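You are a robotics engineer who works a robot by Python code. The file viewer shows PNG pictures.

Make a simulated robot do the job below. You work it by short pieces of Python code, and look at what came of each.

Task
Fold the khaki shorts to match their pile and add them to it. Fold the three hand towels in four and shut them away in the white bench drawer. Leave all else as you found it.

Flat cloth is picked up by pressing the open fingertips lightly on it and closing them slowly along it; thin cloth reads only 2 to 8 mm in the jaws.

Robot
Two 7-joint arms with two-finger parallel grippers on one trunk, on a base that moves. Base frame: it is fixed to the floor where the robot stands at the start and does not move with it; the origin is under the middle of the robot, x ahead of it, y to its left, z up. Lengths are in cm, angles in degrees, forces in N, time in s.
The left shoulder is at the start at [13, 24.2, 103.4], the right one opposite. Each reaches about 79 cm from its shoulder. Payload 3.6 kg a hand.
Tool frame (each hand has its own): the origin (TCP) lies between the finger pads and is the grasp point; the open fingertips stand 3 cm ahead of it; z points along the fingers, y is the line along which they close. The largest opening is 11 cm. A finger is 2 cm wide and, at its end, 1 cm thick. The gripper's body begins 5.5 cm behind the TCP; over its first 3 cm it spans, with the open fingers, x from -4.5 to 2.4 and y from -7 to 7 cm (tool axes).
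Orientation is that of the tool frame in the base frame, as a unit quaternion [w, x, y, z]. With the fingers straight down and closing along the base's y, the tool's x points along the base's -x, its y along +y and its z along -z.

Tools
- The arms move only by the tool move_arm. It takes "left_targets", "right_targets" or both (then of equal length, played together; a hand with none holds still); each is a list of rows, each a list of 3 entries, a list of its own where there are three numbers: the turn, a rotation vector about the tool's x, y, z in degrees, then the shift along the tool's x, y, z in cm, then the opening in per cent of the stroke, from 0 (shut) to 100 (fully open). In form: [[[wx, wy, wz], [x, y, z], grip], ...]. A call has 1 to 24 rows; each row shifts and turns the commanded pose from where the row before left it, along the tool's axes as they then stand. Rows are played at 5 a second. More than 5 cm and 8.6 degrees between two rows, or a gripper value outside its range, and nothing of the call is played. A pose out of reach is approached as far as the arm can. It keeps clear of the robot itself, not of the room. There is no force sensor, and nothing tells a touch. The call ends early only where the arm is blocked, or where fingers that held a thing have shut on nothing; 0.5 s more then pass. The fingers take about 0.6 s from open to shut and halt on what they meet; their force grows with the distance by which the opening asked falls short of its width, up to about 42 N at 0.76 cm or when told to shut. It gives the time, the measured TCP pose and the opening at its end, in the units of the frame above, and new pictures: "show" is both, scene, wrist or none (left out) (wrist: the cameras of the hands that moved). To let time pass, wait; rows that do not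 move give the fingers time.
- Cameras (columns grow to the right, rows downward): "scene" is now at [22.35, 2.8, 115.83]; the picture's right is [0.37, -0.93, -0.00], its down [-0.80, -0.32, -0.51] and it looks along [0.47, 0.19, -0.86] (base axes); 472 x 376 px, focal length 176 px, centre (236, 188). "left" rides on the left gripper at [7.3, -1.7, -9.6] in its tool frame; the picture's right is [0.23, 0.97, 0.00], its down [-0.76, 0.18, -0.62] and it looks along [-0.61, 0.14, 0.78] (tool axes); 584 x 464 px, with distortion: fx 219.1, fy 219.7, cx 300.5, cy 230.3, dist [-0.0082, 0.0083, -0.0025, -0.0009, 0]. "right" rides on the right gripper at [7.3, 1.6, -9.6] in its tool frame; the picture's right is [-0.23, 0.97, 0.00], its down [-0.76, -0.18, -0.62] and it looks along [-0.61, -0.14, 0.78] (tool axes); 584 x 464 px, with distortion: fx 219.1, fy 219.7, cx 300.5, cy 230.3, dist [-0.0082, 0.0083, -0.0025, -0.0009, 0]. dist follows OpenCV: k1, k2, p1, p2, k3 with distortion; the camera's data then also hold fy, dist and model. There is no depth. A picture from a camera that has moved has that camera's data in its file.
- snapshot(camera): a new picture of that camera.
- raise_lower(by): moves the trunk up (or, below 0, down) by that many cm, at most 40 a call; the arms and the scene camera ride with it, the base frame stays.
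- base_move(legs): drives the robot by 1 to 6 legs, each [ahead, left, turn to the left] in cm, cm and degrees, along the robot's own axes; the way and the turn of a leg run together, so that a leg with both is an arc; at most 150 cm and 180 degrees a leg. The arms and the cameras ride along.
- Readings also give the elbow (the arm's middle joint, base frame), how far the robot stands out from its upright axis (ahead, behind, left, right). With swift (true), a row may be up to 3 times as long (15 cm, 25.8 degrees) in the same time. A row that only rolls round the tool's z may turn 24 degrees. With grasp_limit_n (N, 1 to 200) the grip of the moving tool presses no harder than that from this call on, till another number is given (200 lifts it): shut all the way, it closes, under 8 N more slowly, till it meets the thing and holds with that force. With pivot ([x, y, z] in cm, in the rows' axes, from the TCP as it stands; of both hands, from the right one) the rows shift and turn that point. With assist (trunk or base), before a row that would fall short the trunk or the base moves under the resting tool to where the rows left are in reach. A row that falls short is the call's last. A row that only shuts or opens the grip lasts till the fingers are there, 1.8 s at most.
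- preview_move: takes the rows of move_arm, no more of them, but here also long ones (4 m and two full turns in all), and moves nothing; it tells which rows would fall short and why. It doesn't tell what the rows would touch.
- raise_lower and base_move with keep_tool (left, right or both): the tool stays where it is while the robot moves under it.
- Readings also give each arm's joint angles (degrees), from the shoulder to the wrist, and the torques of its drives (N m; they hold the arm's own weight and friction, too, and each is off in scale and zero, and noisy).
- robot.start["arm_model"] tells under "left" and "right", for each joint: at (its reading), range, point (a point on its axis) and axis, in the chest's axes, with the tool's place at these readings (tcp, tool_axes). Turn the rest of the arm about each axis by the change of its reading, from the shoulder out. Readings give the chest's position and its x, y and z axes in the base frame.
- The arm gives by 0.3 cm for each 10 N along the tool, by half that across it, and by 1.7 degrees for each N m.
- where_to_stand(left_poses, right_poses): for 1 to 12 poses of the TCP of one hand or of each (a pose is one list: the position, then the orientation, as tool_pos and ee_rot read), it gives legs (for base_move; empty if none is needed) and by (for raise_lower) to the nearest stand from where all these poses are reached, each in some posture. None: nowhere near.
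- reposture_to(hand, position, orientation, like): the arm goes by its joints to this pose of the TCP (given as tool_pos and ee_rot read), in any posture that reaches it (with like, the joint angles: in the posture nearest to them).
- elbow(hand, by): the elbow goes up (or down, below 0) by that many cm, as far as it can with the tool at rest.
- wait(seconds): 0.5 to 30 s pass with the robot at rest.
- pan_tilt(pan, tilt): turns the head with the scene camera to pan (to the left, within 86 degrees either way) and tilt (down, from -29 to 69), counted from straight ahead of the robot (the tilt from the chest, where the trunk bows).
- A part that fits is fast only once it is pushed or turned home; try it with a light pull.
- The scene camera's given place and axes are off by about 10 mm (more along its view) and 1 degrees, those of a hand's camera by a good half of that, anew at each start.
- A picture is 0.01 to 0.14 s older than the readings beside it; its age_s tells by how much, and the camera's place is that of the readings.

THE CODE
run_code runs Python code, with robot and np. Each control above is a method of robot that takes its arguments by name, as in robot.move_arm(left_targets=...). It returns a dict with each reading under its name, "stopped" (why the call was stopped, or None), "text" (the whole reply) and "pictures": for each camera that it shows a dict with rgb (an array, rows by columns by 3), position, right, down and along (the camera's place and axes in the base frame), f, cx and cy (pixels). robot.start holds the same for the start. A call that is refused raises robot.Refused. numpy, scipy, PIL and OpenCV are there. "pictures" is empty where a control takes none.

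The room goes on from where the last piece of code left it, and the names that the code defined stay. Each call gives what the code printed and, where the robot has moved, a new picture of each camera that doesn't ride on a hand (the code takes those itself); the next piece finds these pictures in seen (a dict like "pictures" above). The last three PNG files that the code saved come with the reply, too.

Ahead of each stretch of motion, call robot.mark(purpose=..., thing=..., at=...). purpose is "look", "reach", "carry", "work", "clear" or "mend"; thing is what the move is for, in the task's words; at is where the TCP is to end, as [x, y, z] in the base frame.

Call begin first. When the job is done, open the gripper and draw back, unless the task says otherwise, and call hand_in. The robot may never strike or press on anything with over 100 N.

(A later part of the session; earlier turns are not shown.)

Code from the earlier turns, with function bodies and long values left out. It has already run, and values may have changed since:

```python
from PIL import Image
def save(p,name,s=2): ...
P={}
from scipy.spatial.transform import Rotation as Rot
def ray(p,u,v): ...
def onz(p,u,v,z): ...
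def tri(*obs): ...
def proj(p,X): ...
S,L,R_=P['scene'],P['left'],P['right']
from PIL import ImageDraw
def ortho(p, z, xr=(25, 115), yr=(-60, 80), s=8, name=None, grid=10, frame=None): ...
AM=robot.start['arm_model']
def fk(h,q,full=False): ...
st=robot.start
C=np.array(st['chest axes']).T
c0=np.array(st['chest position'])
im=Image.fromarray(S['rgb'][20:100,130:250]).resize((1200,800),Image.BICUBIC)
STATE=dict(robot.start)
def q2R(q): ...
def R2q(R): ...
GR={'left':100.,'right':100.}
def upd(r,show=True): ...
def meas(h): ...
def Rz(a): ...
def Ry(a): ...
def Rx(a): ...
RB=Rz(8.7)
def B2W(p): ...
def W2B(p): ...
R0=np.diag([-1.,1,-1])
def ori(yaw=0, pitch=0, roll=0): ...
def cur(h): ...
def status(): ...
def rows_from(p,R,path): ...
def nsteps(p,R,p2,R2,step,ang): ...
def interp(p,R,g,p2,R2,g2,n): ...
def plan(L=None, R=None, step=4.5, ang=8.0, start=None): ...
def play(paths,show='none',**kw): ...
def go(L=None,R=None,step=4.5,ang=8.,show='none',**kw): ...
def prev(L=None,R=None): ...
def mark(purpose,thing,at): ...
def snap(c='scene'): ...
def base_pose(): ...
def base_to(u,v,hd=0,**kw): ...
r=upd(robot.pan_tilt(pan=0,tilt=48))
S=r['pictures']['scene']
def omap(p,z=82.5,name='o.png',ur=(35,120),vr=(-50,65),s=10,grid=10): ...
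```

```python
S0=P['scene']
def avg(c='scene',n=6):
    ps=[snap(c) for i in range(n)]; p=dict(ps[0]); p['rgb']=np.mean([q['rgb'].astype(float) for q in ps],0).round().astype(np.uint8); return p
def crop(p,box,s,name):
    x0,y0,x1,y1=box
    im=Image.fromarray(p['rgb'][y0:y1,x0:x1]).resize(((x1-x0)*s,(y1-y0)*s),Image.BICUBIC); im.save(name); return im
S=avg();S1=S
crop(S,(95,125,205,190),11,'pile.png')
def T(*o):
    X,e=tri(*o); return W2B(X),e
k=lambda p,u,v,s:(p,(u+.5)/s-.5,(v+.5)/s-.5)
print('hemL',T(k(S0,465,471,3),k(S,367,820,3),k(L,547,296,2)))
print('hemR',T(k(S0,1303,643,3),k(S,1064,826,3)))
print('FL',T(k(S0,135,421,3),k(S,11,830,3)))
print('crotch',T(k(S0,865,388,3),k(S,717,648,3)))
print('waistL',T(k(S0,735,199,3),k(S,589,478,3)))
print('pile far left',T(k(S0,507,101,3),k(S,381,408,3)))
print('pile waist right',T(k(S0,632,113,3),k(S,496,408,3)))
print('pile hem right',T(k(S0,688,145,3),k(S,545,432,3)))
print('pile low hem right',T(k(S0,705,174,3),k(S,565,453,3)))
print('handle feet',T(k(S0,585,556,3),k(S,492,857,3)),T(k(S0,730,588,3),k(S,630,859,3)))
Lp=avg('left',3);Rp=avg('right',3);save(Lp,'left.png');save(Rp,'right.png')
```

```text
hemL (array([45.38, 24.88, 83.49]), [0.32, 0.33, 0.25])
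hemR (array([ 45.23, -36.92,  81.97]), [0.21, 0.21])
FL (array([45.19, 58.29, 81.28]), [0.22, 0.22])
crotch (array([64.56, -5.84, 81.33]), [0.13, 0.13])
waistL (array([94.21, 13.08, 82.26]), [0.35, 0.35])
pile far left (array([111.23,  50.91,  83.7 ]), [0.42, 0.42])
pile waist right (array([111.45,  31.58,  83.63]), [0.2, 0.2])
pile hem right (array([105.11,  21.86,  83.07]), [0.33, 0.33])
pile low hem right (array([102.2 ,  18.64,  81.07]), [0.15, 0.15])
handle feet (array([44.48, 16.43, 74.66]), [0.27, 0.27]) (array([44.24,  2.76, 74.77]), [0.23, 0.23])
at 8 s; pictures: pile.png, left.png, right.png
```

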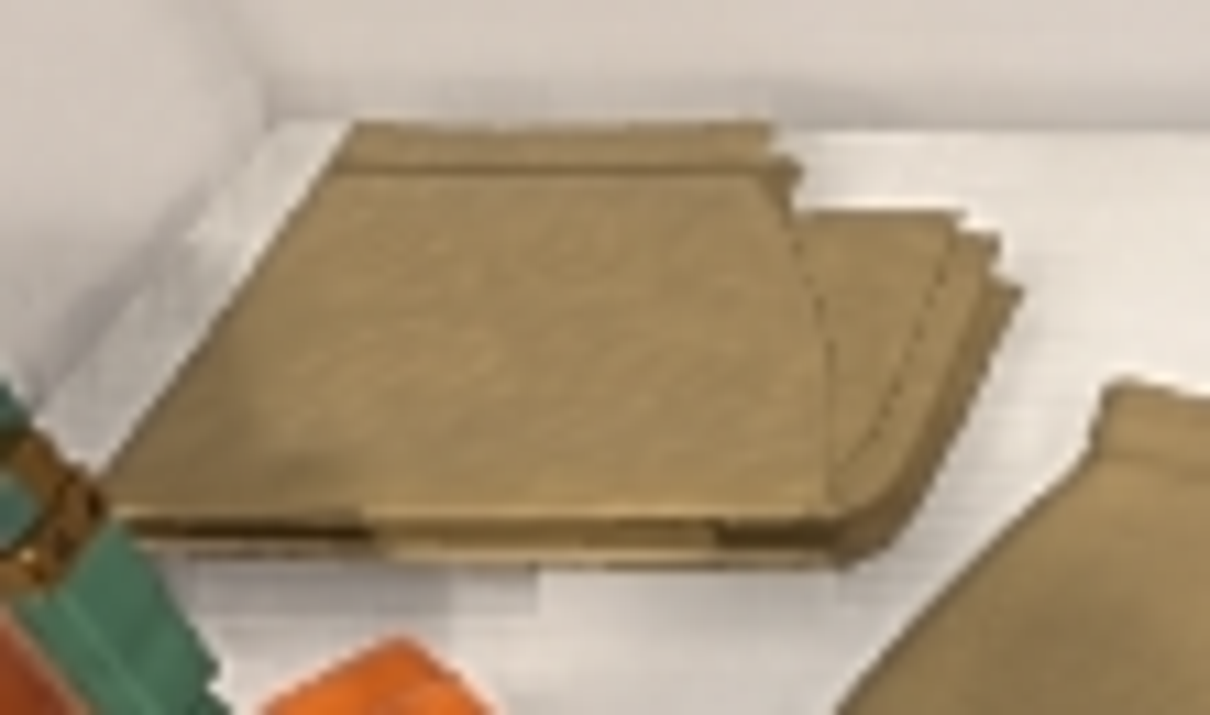

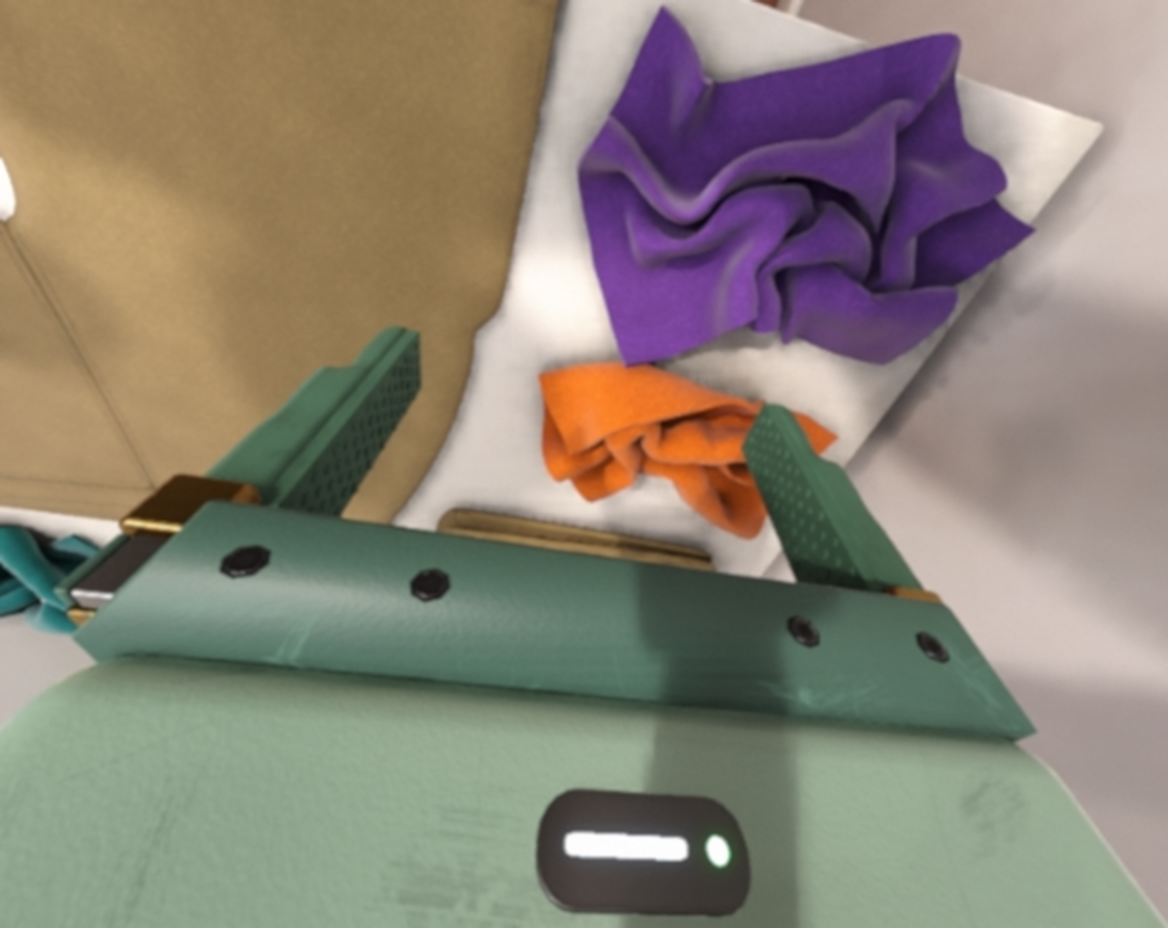

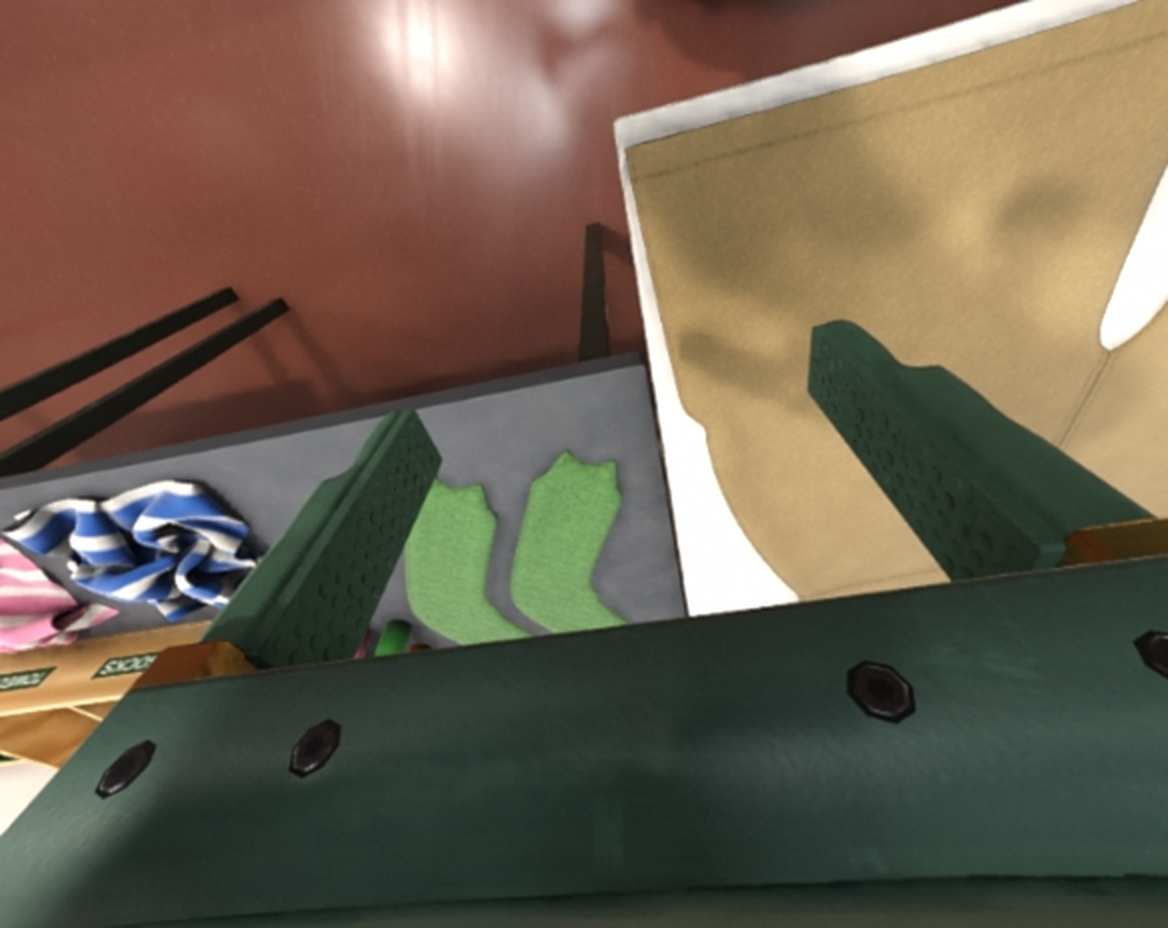

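```python
from scipy.optimize import least_squares
PIC=dict(S0=(S0,'scene'),S1=(S1,'scene'),L0=(L,'left'),L1=(Lp,'left'),R0=(R_,'right'),R1=(Rp,'right'))
sc={'S0':3,'S1':3,'L0':2,'L1':2,'R0':2,'R1':2}
OBS={
'hemL':dict(S0=(465,471),S1=(367,820),L0=(547,296)),
'hemR':dict(S0=(1303,643),S1=(1064,826),R1=(625,149)),
'crotch':dict(S0=(865,388),S1=(717,648),L1=(4,220),R1=(1110,350)),
'inL':dict(S1=(681,823),R0=(747,478)),
'inR':dict(S1=(757,824),R0=(632,511)),
'FL':dict(S0=(135,421),S1=(11,830),L1=(1103,124)),
'FR':dict(S0=(1304,652),S1=(1071,832),R1=(614,119)),
'fly':dict(S0=(882,257),S1=(716,513),L1=(155,488)),
'notchL':dict(S0=(580,340),S1=(468,644),L1=(477,330)),
'notchR':dict(S1=(966,650),R1=(705,429)),
'p1':dict(S0=(407,457),S1=(309,817),L0=(686,314),L1=(664,6)),
'p2':dict(S0=(168,366),S1=(53,766),L1=(1034,230)),
'p3':dict(S1=(360,640),L1=(626,365)),
'o1':dict(S1=(204,624),L1=(837,437)),
'hfL':dict(S0=(585,556),S1=(492,857),L0=(371,208),R0=(1023,303)),
'hfR':dict(S0=(730,588),S1=(630,859),L0=(50,172),R0=(786,375)),
'lab1':dict(S0=(398,508),S1=(302,849),L0=(752,249)),
'lab2':dict(S0=(505,531),S1=(410,849),L0=(524,229)),
'sock':dict(S1=(1058,651),R1=(567,451)),
}
flat=['hemL','hemR','crotch','inL','inR','fly','notchL','notchR']
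def corr(p,c):
    Rm=np.c_[p['right'],p['down'],p['along']]
    U,_,Vt=np.linalg.svd(Rm);Rm=U@Vt
    R2=Rm@Rot.from_rotvec(np.radians(c[3:6])).as_matrix()
    q=dict(p);q['position']=np.array(p['position'])+Rm@c[:3];q['right'],q['down'],q['along']=R2.T;return q
names=list(OBS)
uvs={n:{k_:((u+.5)/sc[k_]-.5,(v+.5)/sc[k_]-.5) for k_,(u,v) in OBS[n].items()} for n in names}
X0=np.array([tri(*[(PIC[k_][0],*uv) for k_,uv in uvs[n].items()])[0] for n in names])
ci={'scene':0,'left':1,'right':2}
def res(x):
    c=x[:18].reshape(3,6);zt=x[18];bo=x[19:22];X=x[22:].reshape(-1,3);r=[]
    pc={}
    for k_,(p,cn) in PIC.items():
        q=corr(p,c[ci[cn]])
        if k_.endswith('0'):
            Q=Rz(bo[2]);q['position']=Q@q['position']+[bo[0],bo[1],0]
            for a in('right','down','along'):q[a]=Q@q[a]
        pc[k_]=q
    for i,n in enumerate(names):
        for k_,uv in uvs[n].items(): r+=list((proj(pc[k_],X[i])[0][0]-uv)/0.7)
        if n in flat: r.append((X[i,2]-zt)/0.1)
        if n in('FL','FR'): r.append((X[i,2]-zt+0.3)/0.2)
    r+=list(c[0]/[.6,.6,1,.7,.7,.7])+list(c[1]/[.4,.4,.6,.5,.5,.5])+list(c[2]/[.4,.4,.6,.5,.5,.5])+list(bo/[.3,.3,.2])
    return np.array(r)
sol=least_squares(res,np.r_[np.zeros(18),82,0,0,0,X0.ravel()],loss='soft_l1')
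x=sol.x;print(x[:18].reshape(3,6),x[18:22],np.sqrt(np.mean(sol.fun**2)))
cov=np.linalg.inv(sol.jac.T@sol.jac);print('sd z',np.sqrt(cov[18,18]))
for n,X in zip(names,x[22:].reshape(-1,3)):print(n,W2B(X))
```

```text
[[ 0.11 -0.34 -0.13  0.51  0.94 -0.66]
 [ 0.22  0.31  0.13 -0.29  0.05 -0.02]
 [-0.38  0.12  1.83  0.03  0.7  -0.21]] [82.21 -0.2  -0.03 -0.24] 0.7598067698777693
sd z 0.4990946810110056
hemL [46.36 24.71 82.24]
hemR [ 46.24 -38.71  82.24]
crotch [65.15 -7.09 82.16]
inL [46.16 -3.18 82.2 ]
inR [ 46.23 -10.19  82.22]
FL [45.24 55.42 81.96]
FR [ 44.98 -38.95  81.93]
fly [88.05 -7.09 82.23]
notchL [65.23 21.65 82.19]
notchR [ 65.48 -35.73  82.23]
p1 [46.45 29.71 82.74]
p2 [50.44 54.49 83.84]
p3 [64.65 32.75 83.76]
o1 [67.73 52.81 82.19]
hfL [45.47 15.62 74.49]
hfR [45.31  1.66 74.39]
lab1 [45.64 33.83 75.57]
lab2 [45.55 23.03 75.79]
sock [ 65.88 -47.27  81.34]
at 8 s; pictures: none, as the robot has not moved
```

```python
CAL={'scene':x[:6].copy(),'left':x[6:12].copy(),'right':x[12:18].copy()}
def tips(h,st=None):
    st=st or STATE;p=np.array(st[h+'_tool_pos']);R=q2R(st[h+'_ee_rot']);w=st[h+'_gripper_width']/2
    return np.array([p+R@[a,s*(w+b),3] for s in(-1,1) for a,b in((1,0),(-1,0),(-1,1),(1,1))])
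def overlay(p,pts,s,col=(255,0,0),im=None):
    if im is None: im=Image.fromarray(p['rgb']).resize((p['rgb'].shape[1]*s,p['rgb'].shape[0]*s),Image.BICUBIC)
    D=ImageDraw.Draw(im)
    for u,v in (proj(p,pts)[0]+.5)*s-.5: D.ellipse([u-2,v-2,u+2,v+2],fill=col)
    return im
tp=np.r_[tips('left'),tips('right')]
im=overlay(S1,tp,8);im=overlay(corr(S1,CAL['scene']),tp,8,(0,255,255),im)
a=im.crop((300,1350,1100,1700));b=im.crop((2850,1600,3650,1950));o=Image.new('RGB',(800,700));o.paste(a,(0,0));o.paste(b,(0,350));o.save('a.png')
o=Image.new('RGB',(1200,800))
for i,(h,p) in enumerate((('left',Lp),('right',Rp))):
    im=overlay(p,tips(h),4);im=overlay(corr(p,CAL[h]),tips(h),4,(0,255,255),im);o.paste(im.crop((600,600,1800,1000)),(0,400*i))
o.save('b.png')
```

```text
at 8 s; pictures: a.png, b.png
```

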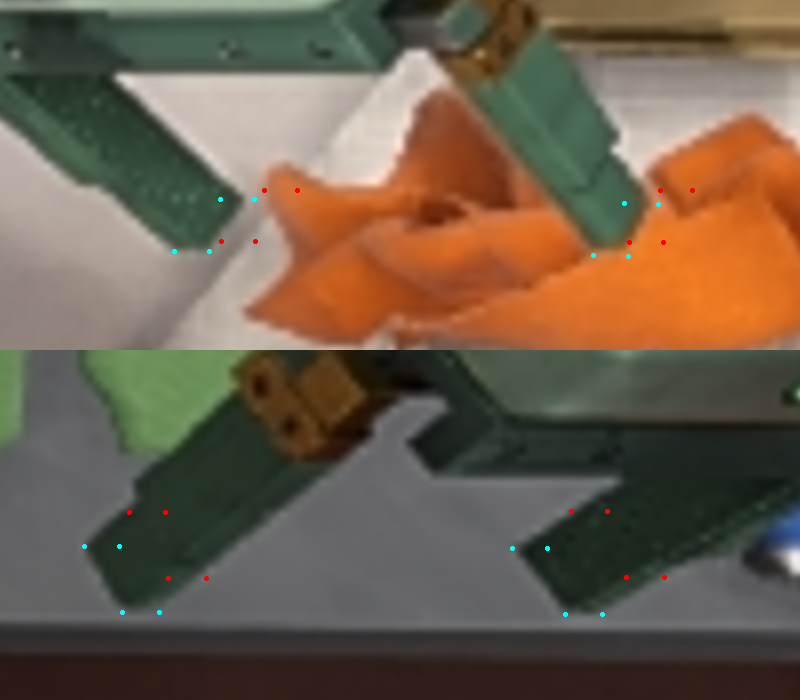

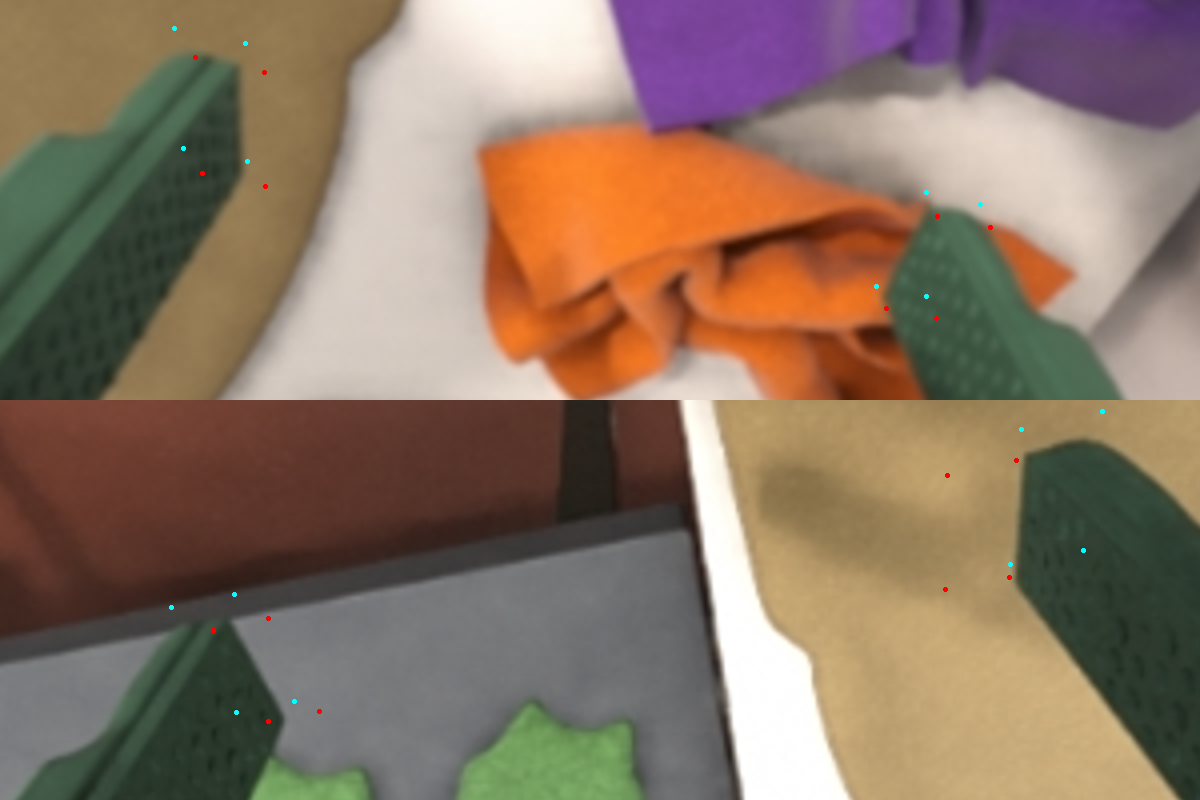

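```python
def tp_(h,loc):
    p,R=meas(h);return p+R@np.array(loc)
FO=[]
f4=lambda u,v:((u+600+.5)/4-.5,(v+600+.5)/4-.5)
for (u,v),loc in [((238,66),(.88,-5.5,2.95)),((242,175),(-.88,-5.5,2.95)),((932,208),(.88,5.5,2.95)),((885,303),(-.88,5.5,2.95))]: FO.append(('L1',f4(u,v),tp_('left',loc),.8))
for (u,v),loc in [((232,222),(.88,-5.5,2.95)),((284,318),(-.88,-5.5,2.95)),((1025,55),(.88,5.5,2.95)),((1016,182),(-.88,5.5,2.95))]: FO.append(('R1',f4(u,v),tp_('right',loc),.8))
f8=lambda u,v,a,b:((u+a+.5)/8-.5,(v+b+.5)/8-.5)
for (u,v),loc in [((242,200),(-.88,5.5,2.95)),((205,248),(.88,5.5,2.95)),((645,205),(-.88,-6.4,2.95)),((622,247),(.88,-6.4,2.95))]: FO.append(('S1',f8(u,v,300,1350),tp_('left',loc),1.5))
for (u,v),loc in [((84,198),(-.88,6.4,2.95)),((125,258),(.88,6.4,2.95)),((520,200),(-.88,-5.5,2.95)),((566,262),(.88,-5.5,2.95))]: FO.append(('S1',f8(u,v,2850,1600),tp_('right',loc),1.5))
def res2(x):
    c=x[:18].reshape(3,6);r=[]
    for k_,uv,X,sd in FO:
        p,cn=PIC[k_];r+=list((proj(corr(p,c[ci[cn]]),X)[0][0]-uv)/sd)
    return np.r_[res(x),r]
sol=least_squares(res2,x,loss='soft_l1');x=sol.x
print(x[:18].reshape(3,6),x[18:22],np.sqrt(np.mean(sol.fun**2)))
cov=np.linalg.inv(sol.jac.T@sol.jac);print('sd z',np.sqrt(cov[18,18]))
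for n,X in zip(names,x[22:].reshape(-1,3)):print(n,W2B(X))
CAL={'scene':x[:6].copy(),'left':x[6:12].copy(),'right':x[12:18].copy()}
def cam(c='scene',n=3): return corr(avg(c,n),CAL[c])
S=cam();omap(S,82.2)
```

```text
[[-0.02 -0.29  0.08  0.34  1.07 -0.68]
 [ 0.21  0.03  0.39 -0.28 -0.02 -0.01]
 [-0.33 -0.2   1.99 -0.06  0.59 -0.18]] [81.94 -0.17  0.01 -0.27] 0.7773912733995261
sd z 0.1784432760199178
hemL [46.32 24.7  81.96]
hemR [ 46.15 -38.67  81.97]
crotch [65.07 -7.12 81.86]
inL [46.09 -3.13 81.92]
inR [ 46.16 -10.14  81.93]
FL [45.23 55.29 81.66]
FR [ 44.88 -38.93  81.72]
fly [87.9  -7.11 81.95]
notchL [65.13 21.6  81.91]
notchR [ 65.37 -35.73  81.95]
p1 [46.41 29.67 82.47]
p2 [50.41 54.38 83.53]
p3 [64.56 32.68 83.47]
o1 [67.67 52.69 81.85]
hfL [45.43 15.63 74.19]
hfR [45.26  1.69 74.1 ]
lab1 [45.61 33.77 75.32]
lab2 [45.52 23.02 75.5 ]
sock [ 65.69 -47.23  81.18]
at 8 s; pictures: o.png
```

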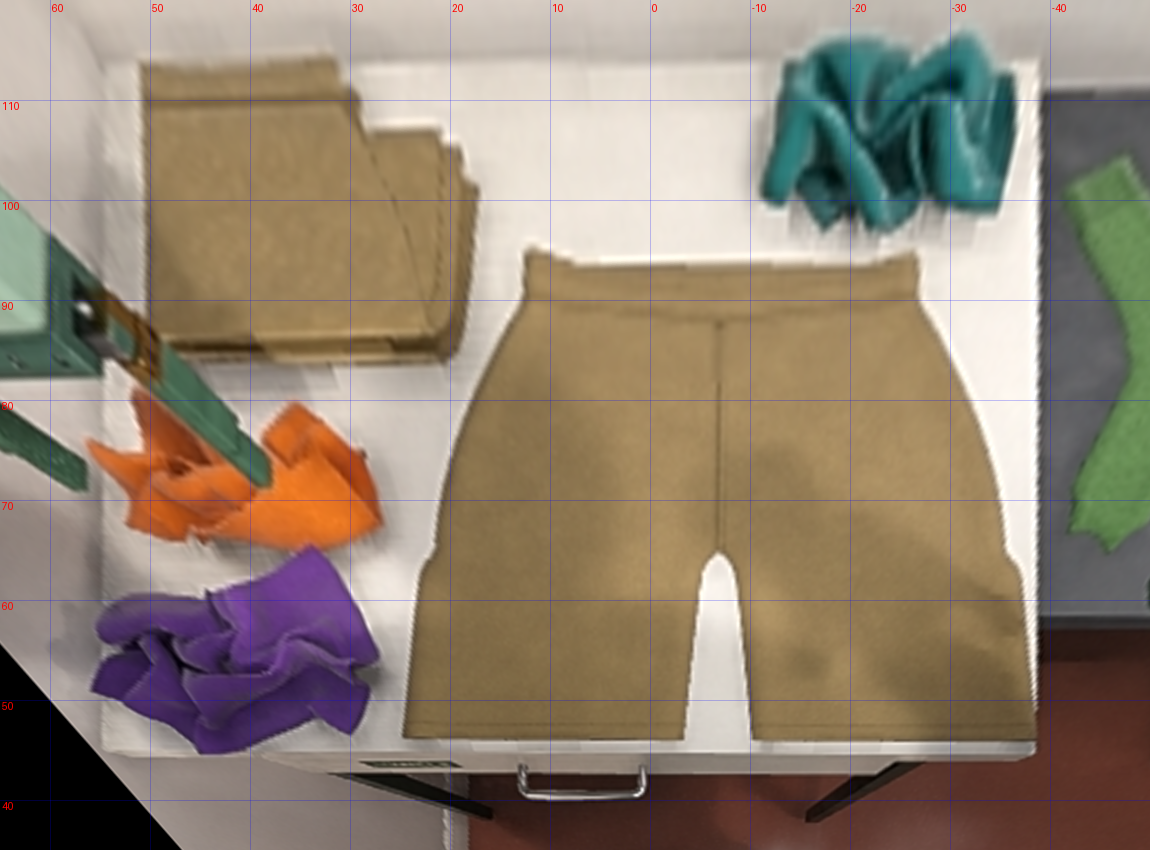

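```python
ZT=81.7
def fix0(p):
    q=corr(p,CAL['scene']);Q=Rz(x[21]);q['position']=Q@q['position']+[x[19],x[20],0]
    for a in('right','down','along'):q[a]=Q@q[a]
    return q
S0c=fix0(S0);S1c=corr(S1,CAL['scene'])
a10=lambda u,v:(S0c,(u+.5)/10-.5+130,(v+.5)/10-.5+20)
b11=lambda u,v:(S1c,(u+.5)/11-.5+95,(v+.5)/11-.5+125)
print('waist far left',T(a10(392,135),b11(353,121)))
print('waist far right',T(a10(808,178),b11(773,121)))
print('2nd waist',T(a10(838,238),b11(803,163)))
print('hem1',T(a10(998,288),b11(965,213)))
print('hem2',T(a10(1040,315),b11(1000,237)))
print('hem low',T(a10(1055,382),b11(1025,290)))
print('near right top',T(a10(850,530),b11(835,512)))
print('near right low',T(a10(850,602),b11(845,568)))
print('near left top',W2B(onz(*a10(110,415),85)))
def ik(h,pos,Rm,q0,chest,n=60,wq=None):
    c,Cm=chest;p=Cm.T@(pos-c);Rt=Cm.T@Rm;q=np.array(q0,float);rg=np.array(AM[h]['range'])
    for i in range(n):
        pp,RR,pts,ax=fk(h,q,True)
        e=np.r_[p-pp,20*Rot.from_matrix(Rt@RR.T).as_rotvec()]
        if np.linalg.norm(e)<0.02: break
        J=np.r_[np.cross(ax,pp-pts).T,20*ax.T]
        act=np.ones(7)
        for _ in range(3):
            Ja=J*act;dq=np.degrees(Ja.T@np.linalg.solve(Ja@Ja.T+0.5*np.eye(6),e))
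            hit=((q<=rg[:,0]+2.01)&(dq<0))|((q>=rg[:,1]-2.01)&(dq>0))
            if not hit.any():break
            act[hit]=0
        dq*=min(1,20/(np.abs(dq).max()+1e-9));q=np.clip(q+dq,rg[:,0]+2,rg[:,1]-2)
    pp,RR,pts,ax=fk(h,q,True)
    return q,np.linalg.norm(e),pts@Cm.T+c
def chest_at(u,v,hd,z=118.9):
    t=(z-103.93)/15;off=11.15+(5.06-11.15)*t;pit=18.03+(8.42-18.03)*t
    return np.array([u,v,0])+Rz(hd)@[off,0,z],Rz(hd)@Ry(pit)
def chest_now(): return W2B(STATE['chest position']),RB.T@np.array(STATE['chest axes']).T
def follow(h,poses,chest,q=None,pr=True):
    q=STATE[h+'_joint angles'] if q is None else q
    for p,Rm in poses:
        q,e,pts=ik(h,np.array(p,float),Rm,q,chest)
        if pr:print(h,np.array(p),'err %.1f'%e,q.round(),'elb',pts[3].round(),'sh-wr %.1f'%np.linalg.norm(pts[5]-pts[1]))
    return q
ch=chest_at(19,-6,22,113)
ql=follow('left',[((55,25,100),ori(10)),((50,21,85),ori(0))],ch)
qr=follow('right',[((65,-20,100),ori(10)),((78,0,95),ori(0,15)),((85,11,84.5),ori(0,20))],ch)
ch=chest_at(19,-40,22,113)
follow('left',[((50,-15,98),ori(0)),((50,-35,85),ori(0,0,30))],ch,ql)
follow('right',[((85,-15,95),ori(0,20)),((85,-26,85),ori(0,20,30))],ch,qr)
print(robot.where_to_stand(left_poses=[list(B2W((50,21,85)))+R2q(RB@ori(0))],right_poses=[list(B2W((85,11,84.5)))+R2q(RB@ori(0,20))])['text'])
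```

```text
waist far left (array([110.25,  48.64,  84.32]), [0.14, 0.14])
waist far right (array([110.82,  29.95,  84.39]), [0.02, 0.02])
2nd waist (array([109.77,  28.58,  82.86]), [0.1, 0.1])
hem1 (array([104.71,  20.12,  83.75]), [0.07, 0.07])
hem2 (array([102.8 ,  18.06,  83.82]), [0.07, 0.07])
hem low (array([101.1 ,  16.99,  82.3 ]), [0.03, 0.03])
near right top (array([84.78, 20.61, 84.04]), [0.14, 0.14])
near right low (array([83.68, 20.43, 82.23]), [0.13, 0.13])
near left top [83.35 46.89 85.  ]
left [ 55  25 100] err 0.0 [-43. 145.  59. 115. 138. -85.  81.] elb [ 34.  43. 127.] sh-wr 37.3
left [50 21 85] err 0.8 [-64. 145.  57. 127. 104. -73.  88.] elb [ 37.  45. 117.] sh-wr 32.0
right [ 65 -20 100] err 0.0 [ 132.   73. -109.  133. -114.  112. -146.] elb [ 57. -48. 118.] sh-wr 29.4
right [78  0 95] err 0.0 [ 117.   32. -108.   97. -122.   92. -120.] elb [ 67. -28. 119.] sh-wr 44.1
right [85.  11.  84.5] err 0.0 [ 100.    6. -108.   54. -124.   79. -126.] elb [ 66. -14. 110.] sh-wr 56.0
left [ 50 -15  98] err 0.0 [-55. 145.  75. 128. 132. -92.  94.] elb [ 36.  10. 123.] sh-wr 31.7
left [ 50 -35  85] err 30.3 [-51. 145.  75. 142.  98. -92. 114.] elb [ 36.  10. 124.] sh-wr 25.2
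right [ 85 -15  95] err 0.3 [ 104.  -21. -110.    7. -112.   91. -155.] elb [ 58. -36. 112.] sh-wr 60.2
right [ 85 -26  85] err 14.6 [  92.  -21.  -54.    4. -162.   85. -170.] elb [ 58. -36. 109.] sh-wr 60.2
legs: [[7.5, 0.0, 0.0], [0.0, 0.0, 30.0]]
by: -10.0
at 8 s; pictures: scene
```

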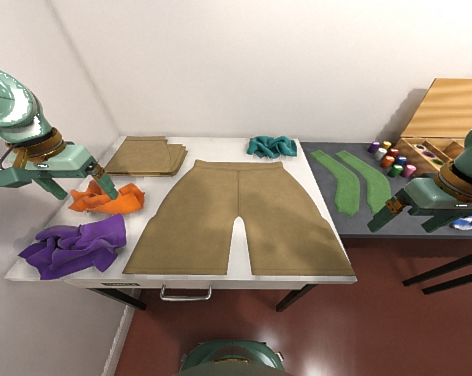

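```python
rng=np.random.default_rng(0)
def sols(h,p,Rm,ch,n=60):
    rg=np.array(AM[h]['range']);out=[]
    for i in range(n):
        q,e,pts=ik(h,np.array(p,float),Rm,rng.uniform(rg[:,0],rg[:,1]),ch,40)
        if e<0.1: out.append((q,pts))
    return out
def margin(h,q):
    rg=np.array(AM[h]['range']);return np.minimum(q-rg[:,0],rg[:,1]-q).min()
ch=chest_at(0,0,0,115)
for h,p,Rm in [('left',(38,18,85),ori(0)),('left',(45,18,110),ori(0,45)),('right',(38,-18,85),ori(0))]:
    print(h,p)
    ss=sols(h,p,Rm,ch,50)
    for q,pts in sorted(ss,key=lambda s:(s[0][5]>0,s[1][3][2]))[::2]: print('  ',q.round(),pts[3].round(),round(margin(h,q)))
```

```text
left (38, 18, 85)
   [  41.   35.  -44.  127.  121. -158.  131.] [24. 41. 93.] 6
   [  78.   49.  -87.  127.  104. -107.  113.] [ 30.  46. 106.] 17
   [-64. 141.  49. 127.  99. -69. 106.] [ 34.  42. 119.] 2
   [-59. 145.  43. 127.  99. -61. 104.] [ 34.  40. 122.] 2
   [  59.   45.  -65.  127. -162.  127. -152.] [ 27.  44. 100.] 2
   [  76.   48.  -84.  127. -146.  109. -137.] [ 29.  46. 105.] 17
   [ -59.  145.   43.  127. -114.   61. -108.] [ 34.  40. 122.] 2
   [ 125.   31. -143.  127. -110.   54. -105.] [ 35.  39. 124.] 4
left (45, 18, 110)
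   [  82.   40.  -47.  141.  125. -160.  145.] [ 33.  43. 108.] 3
   [  85.   42.  -50.  141.  121. -154.  141.] [ 33.  43. 110.] 3
   [ 122.   52.  -91.  141.  101. -109.  125.] [ 29.  47. 123.] 3
   [ 154.   45. -125.  141.   93.  -80.  122.] [ 24.  44. 133.] 3
   [-19. 140.  47. 142.  91. -72. 122.] [ 23.  43. 135.] 2
   [ -64.  129.   96.  141. -153.  114. -130.] [ 29.  47. 121.] 2
   [ -46.  129.   77.  141. -142.   99. -117.] [ 27.  46. 126.] 3
   [ -17.  141.   46.  141. -128.   70.  -97.] [ 22.  42. 136.] 3
   [ 167.   36. -139.  141. -126.   64.  -93.] [ 21.  41. 138.] 3
   [ -12.  145.   40.  141. -126.   63.  -92.] [ 21.  41. 138.] 2
   [ 168.   35. -140.  141. -126.   62.  -92.] [ 21.  40. 138.] 2
right (38, -18, 85)
   [  40.   34.  -42.  127.  124. -162.  134.] [ 24. -40.  92.] 2
   [  45.   39.  -49.  127.  116. -147.  126.] [ 25. -42.  95.] 17
   [ 87.  48. -96. 127. 102. -99. 111.] [ 31. -46. 109.] 17
   [-64. 141.  49. 127.  99. -69. 106.] [ 34. -42. 119.] 2
   [ 123.   33. -140.  127.   99.  -58.  104.] [ 35. -40. 123.] 7
   [  59.   45.  -64.  127. -162.  127. -152.] [ 27. -44. 100.] 2
   [  60.   46.  -66.  127. -160.  125. -150.] [ 27. -45. 100.] 4
   [  83.   49.  -92.  127. -141.  102. -132.] [ 30. -46. 108.] 17
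   [ -64.  141.   49.  127. -119.   69. -112.] [ 34. -42. 119.] 2
   [ -64.  141.   49.  127. -119.   69. -112.] [ 34. -42. 119.] 2
at 8 s; pictures: none, as the robot has not moved
```

```python
import itertools,time
def chain(h,poses,ch,q):
    worst=0
    for p,Rm in poses:
        q,e,pts=ik(h,np.array(p,float),Rm,q,ch,25);worst=max(worst,e)
    return q,e,pts
t0=time.time();out=[]
for u,v,hd,z in itertools.product((14,17,20),(-10,-5,0),(15,22,30),(108,113,119)):
    ch=chest_at(u,v,hd,z)
    ql,el,pl=chain('left',[((50.5,22,84.7),ori(0))],ch,STATE['left_joint angles'])
    qr,er,pr=chain('right',[((70,-15,95),ori(0)),((87,11.5,84.5),ori(0,20))],ch,STATE['right_joint angles'])
    if el<.1 and er<.1: print(u,v,hd,z,'L',ql.round(),pl[3].round(),'R',qr.round(),'%.1f'%np.linalg.norm(pr[5]-pr[1]))
print('end')
for u,v,hd,z in itertools.product((14,17,20),(-45,-38,-30),(0,10,22,30),(108,113,119)):
    ch=chest_at(u,v,hd,z)
    ql,el,pl=chain('left',[((50.5,-36,85),ori(0,0,15))],ch,[-43,145,59,115,138,-85,81])
    qr,er,pr=chain('right',[((87,-25.5,85),ori(0,20,15))],ch,[100,20,-108,54,-124,79,-126])
    if el<.1 and er<.1: print(u,v,hd,z,'L',ql.round(),pl[3].round(),'R',qr.round(),'%.1f'%np.linalg.norm(pr[5]-pr[1]))
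print(time.time()-t0)
```

```text
17 -10 22 108 L [-44. 145.  47. 126. 116. -66.  75.] [ 35.  41. 119.] R [ 105.   -6. -107.   31. -118.   84. -142.] 59.4
17 -5 15 108 L [-41. 145.  43. 134. 111. -63.  88.] [ 40.  43. 121.] R [ 104.   -9. -106.   31. -118.   83. -145.] 59.4
17 -5 22 108 L [-61. 145.  68. 127. 115. -85.  92.] [ 37.  46. 113.] R [ 108.    8. -107.   54. -122.   84. -133.] 56.2
17 0 15 108 L [-60. 145.  66. 133. 113. -84. 105.] [ 43.  48. 113.] R [ 107.    5. -106.   52. -121.   82. -137.] 56.4
20 -10 22 108 L [-39. 145.  41. 132. 113. -61.  77.] [ 37.  40. 121.] R [ 107.   -0. -107.   48. -121.   85. -131.] 57.2
20 -10 22 113 L [-54. 145.  43. 126. 104. -61.  78.] [ 37.  40. 121.] R [  96.   -9. -108.   27. -118.   79. -139.] 59.7
20 -10 30 108 L [-63. 145.  69. 124. 116. -87.  82.] [ 33.  44. 112.] R [ 110.   16. -109.   66. -124.   86. -122.] 53.5
20 -5 15 108 L [-37. 145.  39. 140. 107. -59.  92.] [ 42.  43. 122.] R [ 107.   -3. -107.   48. -121.   84. -134.] 57.1
20 -5 15 113 L [-52. 145.  40. 133.  98. -60.  93.] [ 43.  43. 122.] R [  96.  -11. -108.   29. -118.   78. -142.] 59.6
20 -5 22 108 L [-54. 145.  60. 133. 112. -77.  94.] [ 39.  46. 116.] R [ 109.   11. -108.   65. -124.   85. -126.] 53.9
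20 0 15 108 L [-56. 145.  62. 139. 110. -80. 109.] [ 46.  48. 115.] R [ 109.    8. -107.   64. -123.   84. -129.] 54.0
end
1.903487205505371
at 8 s; pictures: none, as the robot has not moved
```

```python
def segd(a,b,c,d):
    t=np.linspace(0,1,12)[:,None];P_=a+(b-a)*t;Q=c+(d-c)*t
    return np.linalg.norm(P_[:,None]-Q[None],axis=2).min()
def armgap(pl,tl,pr,tr):
    A=[pl[1],pl[3],pl[5],np.array(tl)];Bq=[pr[1],pr[3],pr[5],np.array(tr)]
    return min(segd(A[i],A[i+1],Bq[j],Bq[j+1]) for i in range(3) for j in range(3))
QLn=[78,49,-87,127,104,-107,113]
print('start')
for u,v,hd,z in itertools.product((17,20),(-12,-8),(22,30),(108,113)):
    ch=chest_at(u,v,hd,z)
    ql,el,pl=chain('left',[((50.5,22,84.7),ori(0))],ch,QLn)
    qr,er,pr=chain('right',[((70,-15,95),ori(0)),((87,11.5,84.5),ori(0,20))],ch,STATE['right_joint angles'])
    if el<.1 and er<.1: print(u,v,hd,z,'L',ql.round(),pl[3].round(),'R',qr.round(),'%.1f'%np.linalg.norm(pr[5]-pr[1]))
print('end')
for u,v,hd,z in itertools.product((17,20),(-50,-44,-38,-32),(10,22,30),(108,113)):
    ch=chest_at(u,v,hd,z)
    ql,el,pl=chain('left',[((50.5,-36,85),ori(0,0,10))],ch,QLn)
    qr,er,pr=chain('right',[((87,-25.5,85),ori(0,20,10))],ch,[100,20,-108,54,-124,79,-126])
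    if el<.1 and er<.1: print(u,v,hd,z,'L',ql.round(),pl[3].round(),'R',qr.round(),'%.1f'%np.linalg.norm(pr[5]-pr[1]),'gap %.0f'%armgap(pl,(50.5,-36,85),pr,(87,-25.5,85)),'wrist in chest',(ch[1].T@(pl[5]-ch[0])).round())
```

```text
start
17 -12 30 108 L [  91.   36.  -80.  116.  120. -118.   88.] [ 29.  42. 101.] R [ 107.    9. -108.   49. -121.   85. -132.] 57.1
17 -12 30 113 L [  82.   35.  -82.  110.  110. -112.   80.] [ 28.  40. 104.] R [  96.    0. -108.   27. -117.   78. -140.] 59.7
17 -8 22 108 L [  91.   43.  -82.  126.  119. -116.   99.] [ 34.  45. 102.] R [ 106.    1. -107.   42. -120.   84. -137.] 58.1
17 -8 30 108 L [  91.   31.  -81.  118.  120. -119.   96.] [ 32.  44. 101.] R [ 109.   18. -109.   62. -123.   84. -127.] 54.4
17 -8 30 113 L [  82.   30.  -84.  111.  110. -113.   87.] [ 30.  42. 103.] R [ 100.   13. -110.   49. -120.   77. -130.] 57.1
20 -12 22 108 L [  90.   53.  -81.  131.  119. -115.   93.] [ 32.  44. 102.] R [ 106.   -6. -107.   38. -120.   85. -135.] 58.6
20 -12 30 108 L [  91.   40.  -81.  123.  120. -117.   91.] [ 30.  43. 101.] R [ 109.   12. -108.   60. -124.   86. -124.] 54.9
20 -12 30 113 L [  81.   39.  -83.  117.  109. -112.   83.] [ 29.  41. 104.] R [  99.    6. -109.   46. -121.   80. -128.] 57.5
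20 -8 22 108 L [  91.   46.  -83.  133.  119. -116.  102.] [ 35.  46. 102.] R [ 108.    5. -107.   55. -122.   85. -128.] 55.8
20 -8 22 113 L [  81.   45.  -85.  126.  108. -111.   94.] [ 33.  45. 104.] R [  98.   -2. -109.   40. -120.   79. -133.] 58.4
20 -8 30 108 L [  91.   34.  -82.  125.  120. -119.   99.] [ 33.  45. 101.] R [ 111.   20. -109.   71. -125.   86. -120.] 52.2
20 -8 30 113 L [  82.   34.  -85.  118.  109. -113.   90.] [ 31.  43. 103.] R [ 101.   16. -111.   60. -123.   79. -122.] 54.8
end
17 -50 22 108 L [  99.    8.  -92.  118.  127. -125.  133.] [ 47. -11. 104.] R [ 103.   -4.  -99.   32. -117.   76. -141.] 59.2 gap 17 wrist in chest [26. -3.  3.]
17 -50 30 108 L [  98.   -2.  -91.  110.  126. -126.  126.] [ 43. -11. 103.] R [ 106.   15. -102.   57. -121.   76. -128.] 55.6 gap 21 wrist in chest [25. -7.  2.]
17 -50 30 113 L [  88.   -0.  -94.  105.  115. -124.  119.] [ 41. -12. 105.] R [  96.    9. -101.   41. -119.   70. -133.] 58.2 gap 19 wrist in chest [28. -7. -3.]
17 -44 22 108 L [  99.   -4.  -93.  111.  127. -125.  136.] [ 49. -10. 104.] R [ 105.   12. -101.   57. -121.   75. -131.] 55.4 gap 19 wrist in chest [24. -8.  2.]
17 -44 22 113 L [  88.   -2.  -96.  106.  117. -123.  129.] [ 46. -11. 105.] R [  96.    6. -101.   43. -119.   70. -137.] 58.0 gap 17 wrist in chest [27. -8. -4.]
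17 -44 30 108 L [  98.  -12.  -92.  103.  127. -127.  130.] [ 45. -11. 103.] R [ 107.   28. -103.   73. -124.   76. -123.] 51.9 gap 19 wrist in chest [ 22. -13.   2.]
17 -44 30 113 L [  87.  -11.  -95.   98.  116. -124.  123.] [ 42. -11. 104.] R [  98.   23. -103.   62. -123.   70. -126.] 54.5 gap 19 wrist in chest [ 25. -13.  -4.]
17 -38 10 108 L [ 100.   -2.  -94.  113.  129. -122.  147.] [ 55. -11. 105.] R [ 104.   -1. -100.   46. -117.   74. -142.] 57.6 gap 15 wrist in chest [24. -7.  2.]
17 -38 10 113 L [  90.   -1.  -97.  108.  119. -121.  141.] [ 52. -10. 105.] R [  93.  -11.  -98.   22. -113.   69. -155.] 60.0 gap 10 wrist in chest [27. -7. -4.]
17 -38 22 108 L [  98.  -15.  -93.  101.  128. -125.  138.] [ 50. -10. 104.] R [ 107.   24. -102.   72. -122.   75. -128.] 52.1 gap 16 wrist in chest [ 21. -14.   1.]
17 -38 22 113 L [  88.  -13.  -96.   96.  118. -123.  131.] [ 47. -11. 105.] R [  98.   19. -102.   61. -121.   69. -131.] 54.7 gap 17 wrist in chest [ 25. -14.  -4.]
17 -38 30 113 L [  77.  -21.  -90.   89.  117. -138.  130.] [ 42. -12. 101.] R [  99.   34. -104.   75. -124.   69. -123.] 51.3 gap 17 wrist in chest [ 22. -18.  -5.]
17 -32 10 108 L [ 100.  -13.  -93.  101.  129. -123.  147.] [ 55. -11. 104.] R [ 105.   12. -101.   62. -119.   73. -138.] 54.5 gap 14 wrist in chest [ 23. -13.   2.]
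17 -32 10 113 L [  89.  -12.  -96.   97.  120. -121.  141.] [ 52. -10. 105.] R [  96.    6. -101.   48. -117.   68. -144.] 57.1 gap 13 wrist in chest [ 26. -13.  -4.]
20 -50 22 108 L [  99.    8.  -93.  124.  127. -125.  138.] [ 50. -10. 104.] R [ 105.    1. -101.   49. -121.   77. -130.] 57.1 gap 21 wrist in chest [23. -2.  2.]
20 -50 22 113 L [  89.    9.  -96.  119.  116. -123.  131.] [ 47. -11. 105.] R [  94.   -7. -100.   29. -118.   71. -138.] 59.6 gap 18 wrist in chest [26. -2. -4.]
20 -50 30 108 L [  98.   -0.  -92.  116.  127. -126.  132.] [ 46. -11. 104.] R [ 107.   18. -103.   67. -124.   78. -120.] 53.4 gap 23 wrist in chest [23. -6.  2.]
20 -50 30 113 L [  88.    1.  -96.  112.  116. -124.  124.] [ 43. -11. 105.] R [  97.   13. -103.   55. -123.   72. -123.] 56.0 gap 22 wrist in chest [26. -6. -4.]
20 -44 10 108 L [ 100.    8.  -94.  128.  128. -122.  152.] [ 57. -11. 105.] R [ 103.  -11. -100.   38. -118.   76. -140.] 58.7 gap 17 wrist in chest [22. -1.  2.]
20 -44 22 108 L [  99.   -4.  -94.  116.  128. -124.  142.] [ 52. -10. 104.] R [ 107.   15. -102.   68. -124.   77. -123.] 53.1 gap 20 wrist in chest [21. -7.  1.]
20 -44 22 113 L [  89.   -2.  -97.  112.  118. -123.  135.] [ 49. -10. 105.] R [  97.   10. -103.   56. -123.   71. -127.] 55.7 gap 20 wrist in chest [24. -7. -4.]
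20 -44 30 108 L [  98.  -12.  -93.  109.  127. -126.  135.] [ 48. -10. 104.] R [ 108.   30. -104.   81. -127.   77. -117.] 49.5 gap 19 wrist in chest [ 20. -11.   1.]
20 -44 30 113 L [  87.  -10.  -97.  105.  117. -124.  129.] [ 45. -11. 105.] R [  99.   25. -105.   71. -126.   71. -118.] 52.2 gap 21 wrist in chest [ 23. -11.  -5.]
20 -38 10 108 L [ 100.   -3.  -94.  118.  129. -121.  153.] [ 58. -11. 105.] R [ 105.    3. -101.   59. -121.   75. -133.] 55.1 gap 17 wrist in chest [21. -7.  1.]
20 -38 10 113 L [  90.   -1.  -98.  113.  119. -121.  147.] [ 55. -11. 105.] R [  96.   -2. -101.   46. -119.   69. -138.] 57.6 gap 16 wrist in chest [24. -7. -4.]
20 -38 22 108 L [  99.  -15.  -94.  107.  129. -124.  143.] [ 53. -10. 104.] R [ 108.   26. -103.   81. -125.   76. -121.] 49.5 gap 17 wrist in chest [ 19. -13.   1.]
20 -38 22 113 L [  88.  -13.  -97.  103.  119. -123.  137.] [ 50. -10. 105.] R [  99.   22. -104.   71. -125.   70. -123.] 52.2 gap 18 wrist in chest [ 22. -13.  -5.]
20 -38 30 113 L [  86.  -20.  -97.   96.  118. -125.  131.] [ 46. -11. 104.] R [ 100.   36. -106.   83. -128.   70. -116.] 48.8 gap 17 wrist in chest [ 20. -16.  -5.]
20 -32 10 108 L [ 100.  -14.  -94.  106.  130. -122.  152.] [ 58. -11. 105.] R [ 107.   15. -102.   72. -122.   74. -131.] 51.9 gap 15 wrist in chest [ 20. -12.   1.]
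20 -32 10 113 L [  89.  -12.  -98.  102.  120. -121.  147.] [ 55. -11. 105.] R [  97.   11. -102.   62. -121.   68. -134.] 54.5 gap 15 wrist in chest [ 23. -12.  -5.]
at 8 s; pictures: none, as the robot has not moved
```

```python
mark('reach','khaki shorts',(50.5,22,95))
r=base_to(17.5,-11.5,30);status()
ch=chest_now()
q0=np.array(STATE['left_joint angles']);q1,e,pts=ik('left',np.array((50.5,21,104.)),ori(0),QLn,ch);print(q1,e)
for t in np.linspace(0,1,8):
    p,Rm,pts,ax=fk('left',q0+(q1-q0)*t,True);print((ch[1]@p+ch[0]).round(),(ch[1]@pts[3]+ch[0]).round(),(ch[1]@Rm)[:,2])
```

```text
left p [ 39.53  40.5  103.49] z [-0. -0. -1.] y [-0.5   0.86  0.  ] w 11.0 q [-21.7, 137.7, 14.1, 113.5, 140.9, -65.1, 49.6] elb [ 14.93  38.7  137.61]
right p [ 68.11 -23.61 102.94] z [ 0.  0. -1.] y [-0.5   0.86 -0.  ] w 11.0 q [129.0, 82.0, -115.6, 128.8, -120.0, 111.0, -170.1] elb [ 58.28 -50.9  121.1 ]
base [ 18.64 -10.47] 30.0 chest [ 23.43  -7.96 118.92] out [50.0, 32.0, 52.0, 62.0] t 10.5
[  97.64   33.11  -81.03  111.88  134.48 -121.59   90.5 ] 0.019655196818228974
[ 39.  40. 104.] [ 15.  39. 138.] [-0.01  0.   -1.  ]
[ 33.  46. 105.] [  5.  40. 134.] [ 0.07 -0.05 -1.  ]
[ 30.  46. 103.] [ -0.  41. 128.] [ 0.16 -0.17 -0.97]
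[31. 43. 99.] [ -1.  42. 120.] [ 0.21 -0.33 -0.92]
[36. 38. 97.] [  4.  43. 113.] [ 0.19 -0.45 -0.87]
[42. 32. 98.] [ 12.  44. 111.] [ 0.1  -0.46 -0.88]
[ 47.  26. 101.] [ 21.  44. 113.] [ 0.   -0.32 -0.95]
[ 50.  21. 104.] [ 29.  40. 119.] [-0.  0. -1.]
at 10 s; pictures: scene
```

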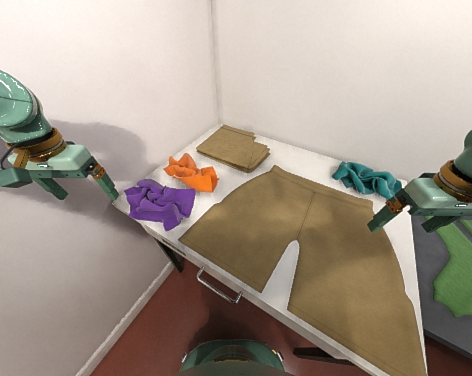

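```python
mark('reach','khaki shorts',(50.5,21,102))
go(L=[((48,28,104),ori(10),55)]);status()
ch=chest_now()
q0=np.array(STATE['left_joint angles']);q1,e,pts=ik('left',np.array((50.5,21,103.)),ori(0),QLn,ch);print(q1,e)
for t in np.linspace(0,1,8):
    p,Rm,pts,ax=fk('left',q0+(q1-q0)*t,True);print((ch[1]@p+ch[0]).round(),(ch[1]@pts[3]+ch[0]).round(),(ch[1]@Rm)[:,2])
```

```text
left p [ 47.91  27.94 103.96] z [-0.  0. -1.] y [-0.18  0.98  0.  ] w 6.01 q [-45.5, 142.4, 52.9, 113.2, 135.2, -81.0, 65.2] elb [ 23.39  39.93 132.58]
right p [ 68.06 -23.6  102.99] z [ 0.  0. -1.] y [-0.5   0.86  0.  ] w 11.0 q [129.1, 82.0, -115.5, 128.9, -120.0, 111.2, -170.2] elb [ 58.28 -50.9  121.1 ]
base [ 18.64 -10.47] 30.0 chest [ 23.39  -7.94 118.87] out [50.0, 32.0, 49.0, 62.0] t 11.8
[  96.29   33.09  -81.21  112.01  132.71 -120.94   90.07] 0.011421978847816374
[ 48.  28. 104.] [ 23.  40. 133.] [ 0.  0. -1.]
[ 41.  41. 108.] [ 12.  41. 134.] [ 0.04  0.11 -0.99]
[ 33.  47. 108.] [  3.  42. 130.] [ 0.09  0.04 -1.  ]
[ 31.  47. 103.] [ -1.  42. 122.] [ 0.16 -0.12 -0.98]
[34. 42. 99.] [  2.  43. 114.] [ 0.2  -0.3  -0.93]
[41. 35. 98.] [ 10.  44. 110.] [ 0.15 -0.39 -0.91]
[ 47.  27. 100.] [ 20.  43. 111.] [ 0.05 -0.31 -0.95]
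[ 50.  21. 103.] [ 29.  40. 118.] [-0.  0. -1.]
at 12 s; pictures: scene
```

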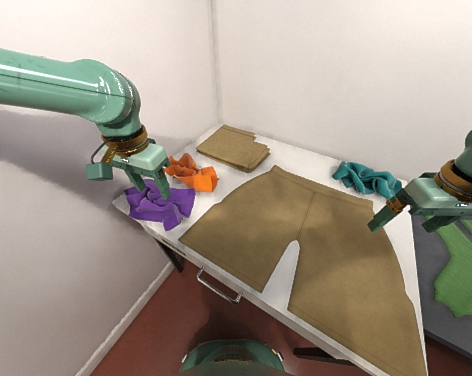

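```python
S2=cam();save(S2,'scene.png',3)
def linpath(h,q0,q1,ch,n=15):
    o=[]
    for t in np.linspace(0,1,n):
        p,Rm,pts,ax=fk(h,q0+(q1-q0)*t,True);o.append(np.r_[ch[1]@p+ch[0],ch[1]@pts[3]+ch[0],ch[1]@pts[5]+ch[0]])
    return np.array(o)
def cost(qv):
    a=linpath('left',q0,qv,ch,7);b=linpath('left',qv,qe,ch,7);o=np.r_[a,b]
    p,Rm=fk('left',qv);Rm=ch[1]@Rm
    return np.r_[np.maximum(o[:,1]-30,0),np.maximum(o[:,7]-32,0),np.maximum(99-o[:,2],0)*2,(qv[1]-90)*.5,10*Rm[:2,2],0.02*(qv-(q0+qe)/2),np.maximum(qv[3]-136,0)]
qe,e,pts=ik('left',np.array((50.5,21,103.)),ori(0),[60,45,-50,127,110,-130,113],ch);print(qe,e,pts[3])
s=least_squares(cost,(q0+qe)/2);qv=s.x;print(qv)
print(linpath('left',q0,qv,ch,6).round());print(linpath('left',qv,qe,ch,6).round())
print(linpath('left',q0,qe,ch,8).round())
```

```text
[  82.51   29.45  -64.71  112.    140.24 -144.17  105.09] 0.004634369423465294 [ 30.26  39.13 112.02]
[ 104.62   89.69    5.43  136.45  270.96 -167.61   85.14]
[[ 48.  28. 104.  23.  40. 133.  48.  28. 123.]
 [ 39.  30. 117.  11.  38. 138.  39.  31. 136.]
 [ 29.  26. 126.   0.  36. 136.  28.  31. 144.]
 [ 18.  22. 129.  -6.  36. 130.  16.  29. 147.]
 [ 10.  19. 128.  -6.  38. 124.   8.  26. 146.]
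 [  5.  18. 125.  -3.  41. 121.   2.  22. 143.]]
[[  5.  18. 125.  -3.  41. 121.   2.  22. 143.]
 [ 14.  22. 127.   4.  44. 122.  12.  28. 145.]
 [ 25.  25. 126.  11.  45. 121.  23.  32. 143.]
 [ 35.  26. 121.  18.  45. 118.  34.  32. 139.]
 [ 44.  24. 112.  25.  43. 115.  44.  28. 131.]
 [ 50.  21. 103.  30.  39. 112.  50.  21. 122.]]
[[ 48.  28. 104.  23.  40. 133.  48.  28. 123.]
 [ 41.  41. 108.  12.  42. 133.  40.  39. 127.]
 [ 33.  46. 108.   4.  42. 129.  32.  46. 127.]
 [ 29.  46. 103.  -0.  42. 121.  28.  49. 122.]
 [ 32.  42.  99.   2.  43. 113.  30.  48. 117.]
 [ 38.  36.  97.  10.  43. 107.  38.  43. 115.]
 [ 45.  28.  99.  20.  42. 107.  46.  34. 117.]
 [ 50.  21. 103.  30.  39. 112.  50.  21. 122.]]
at 12 s; pictures: scene.png
```

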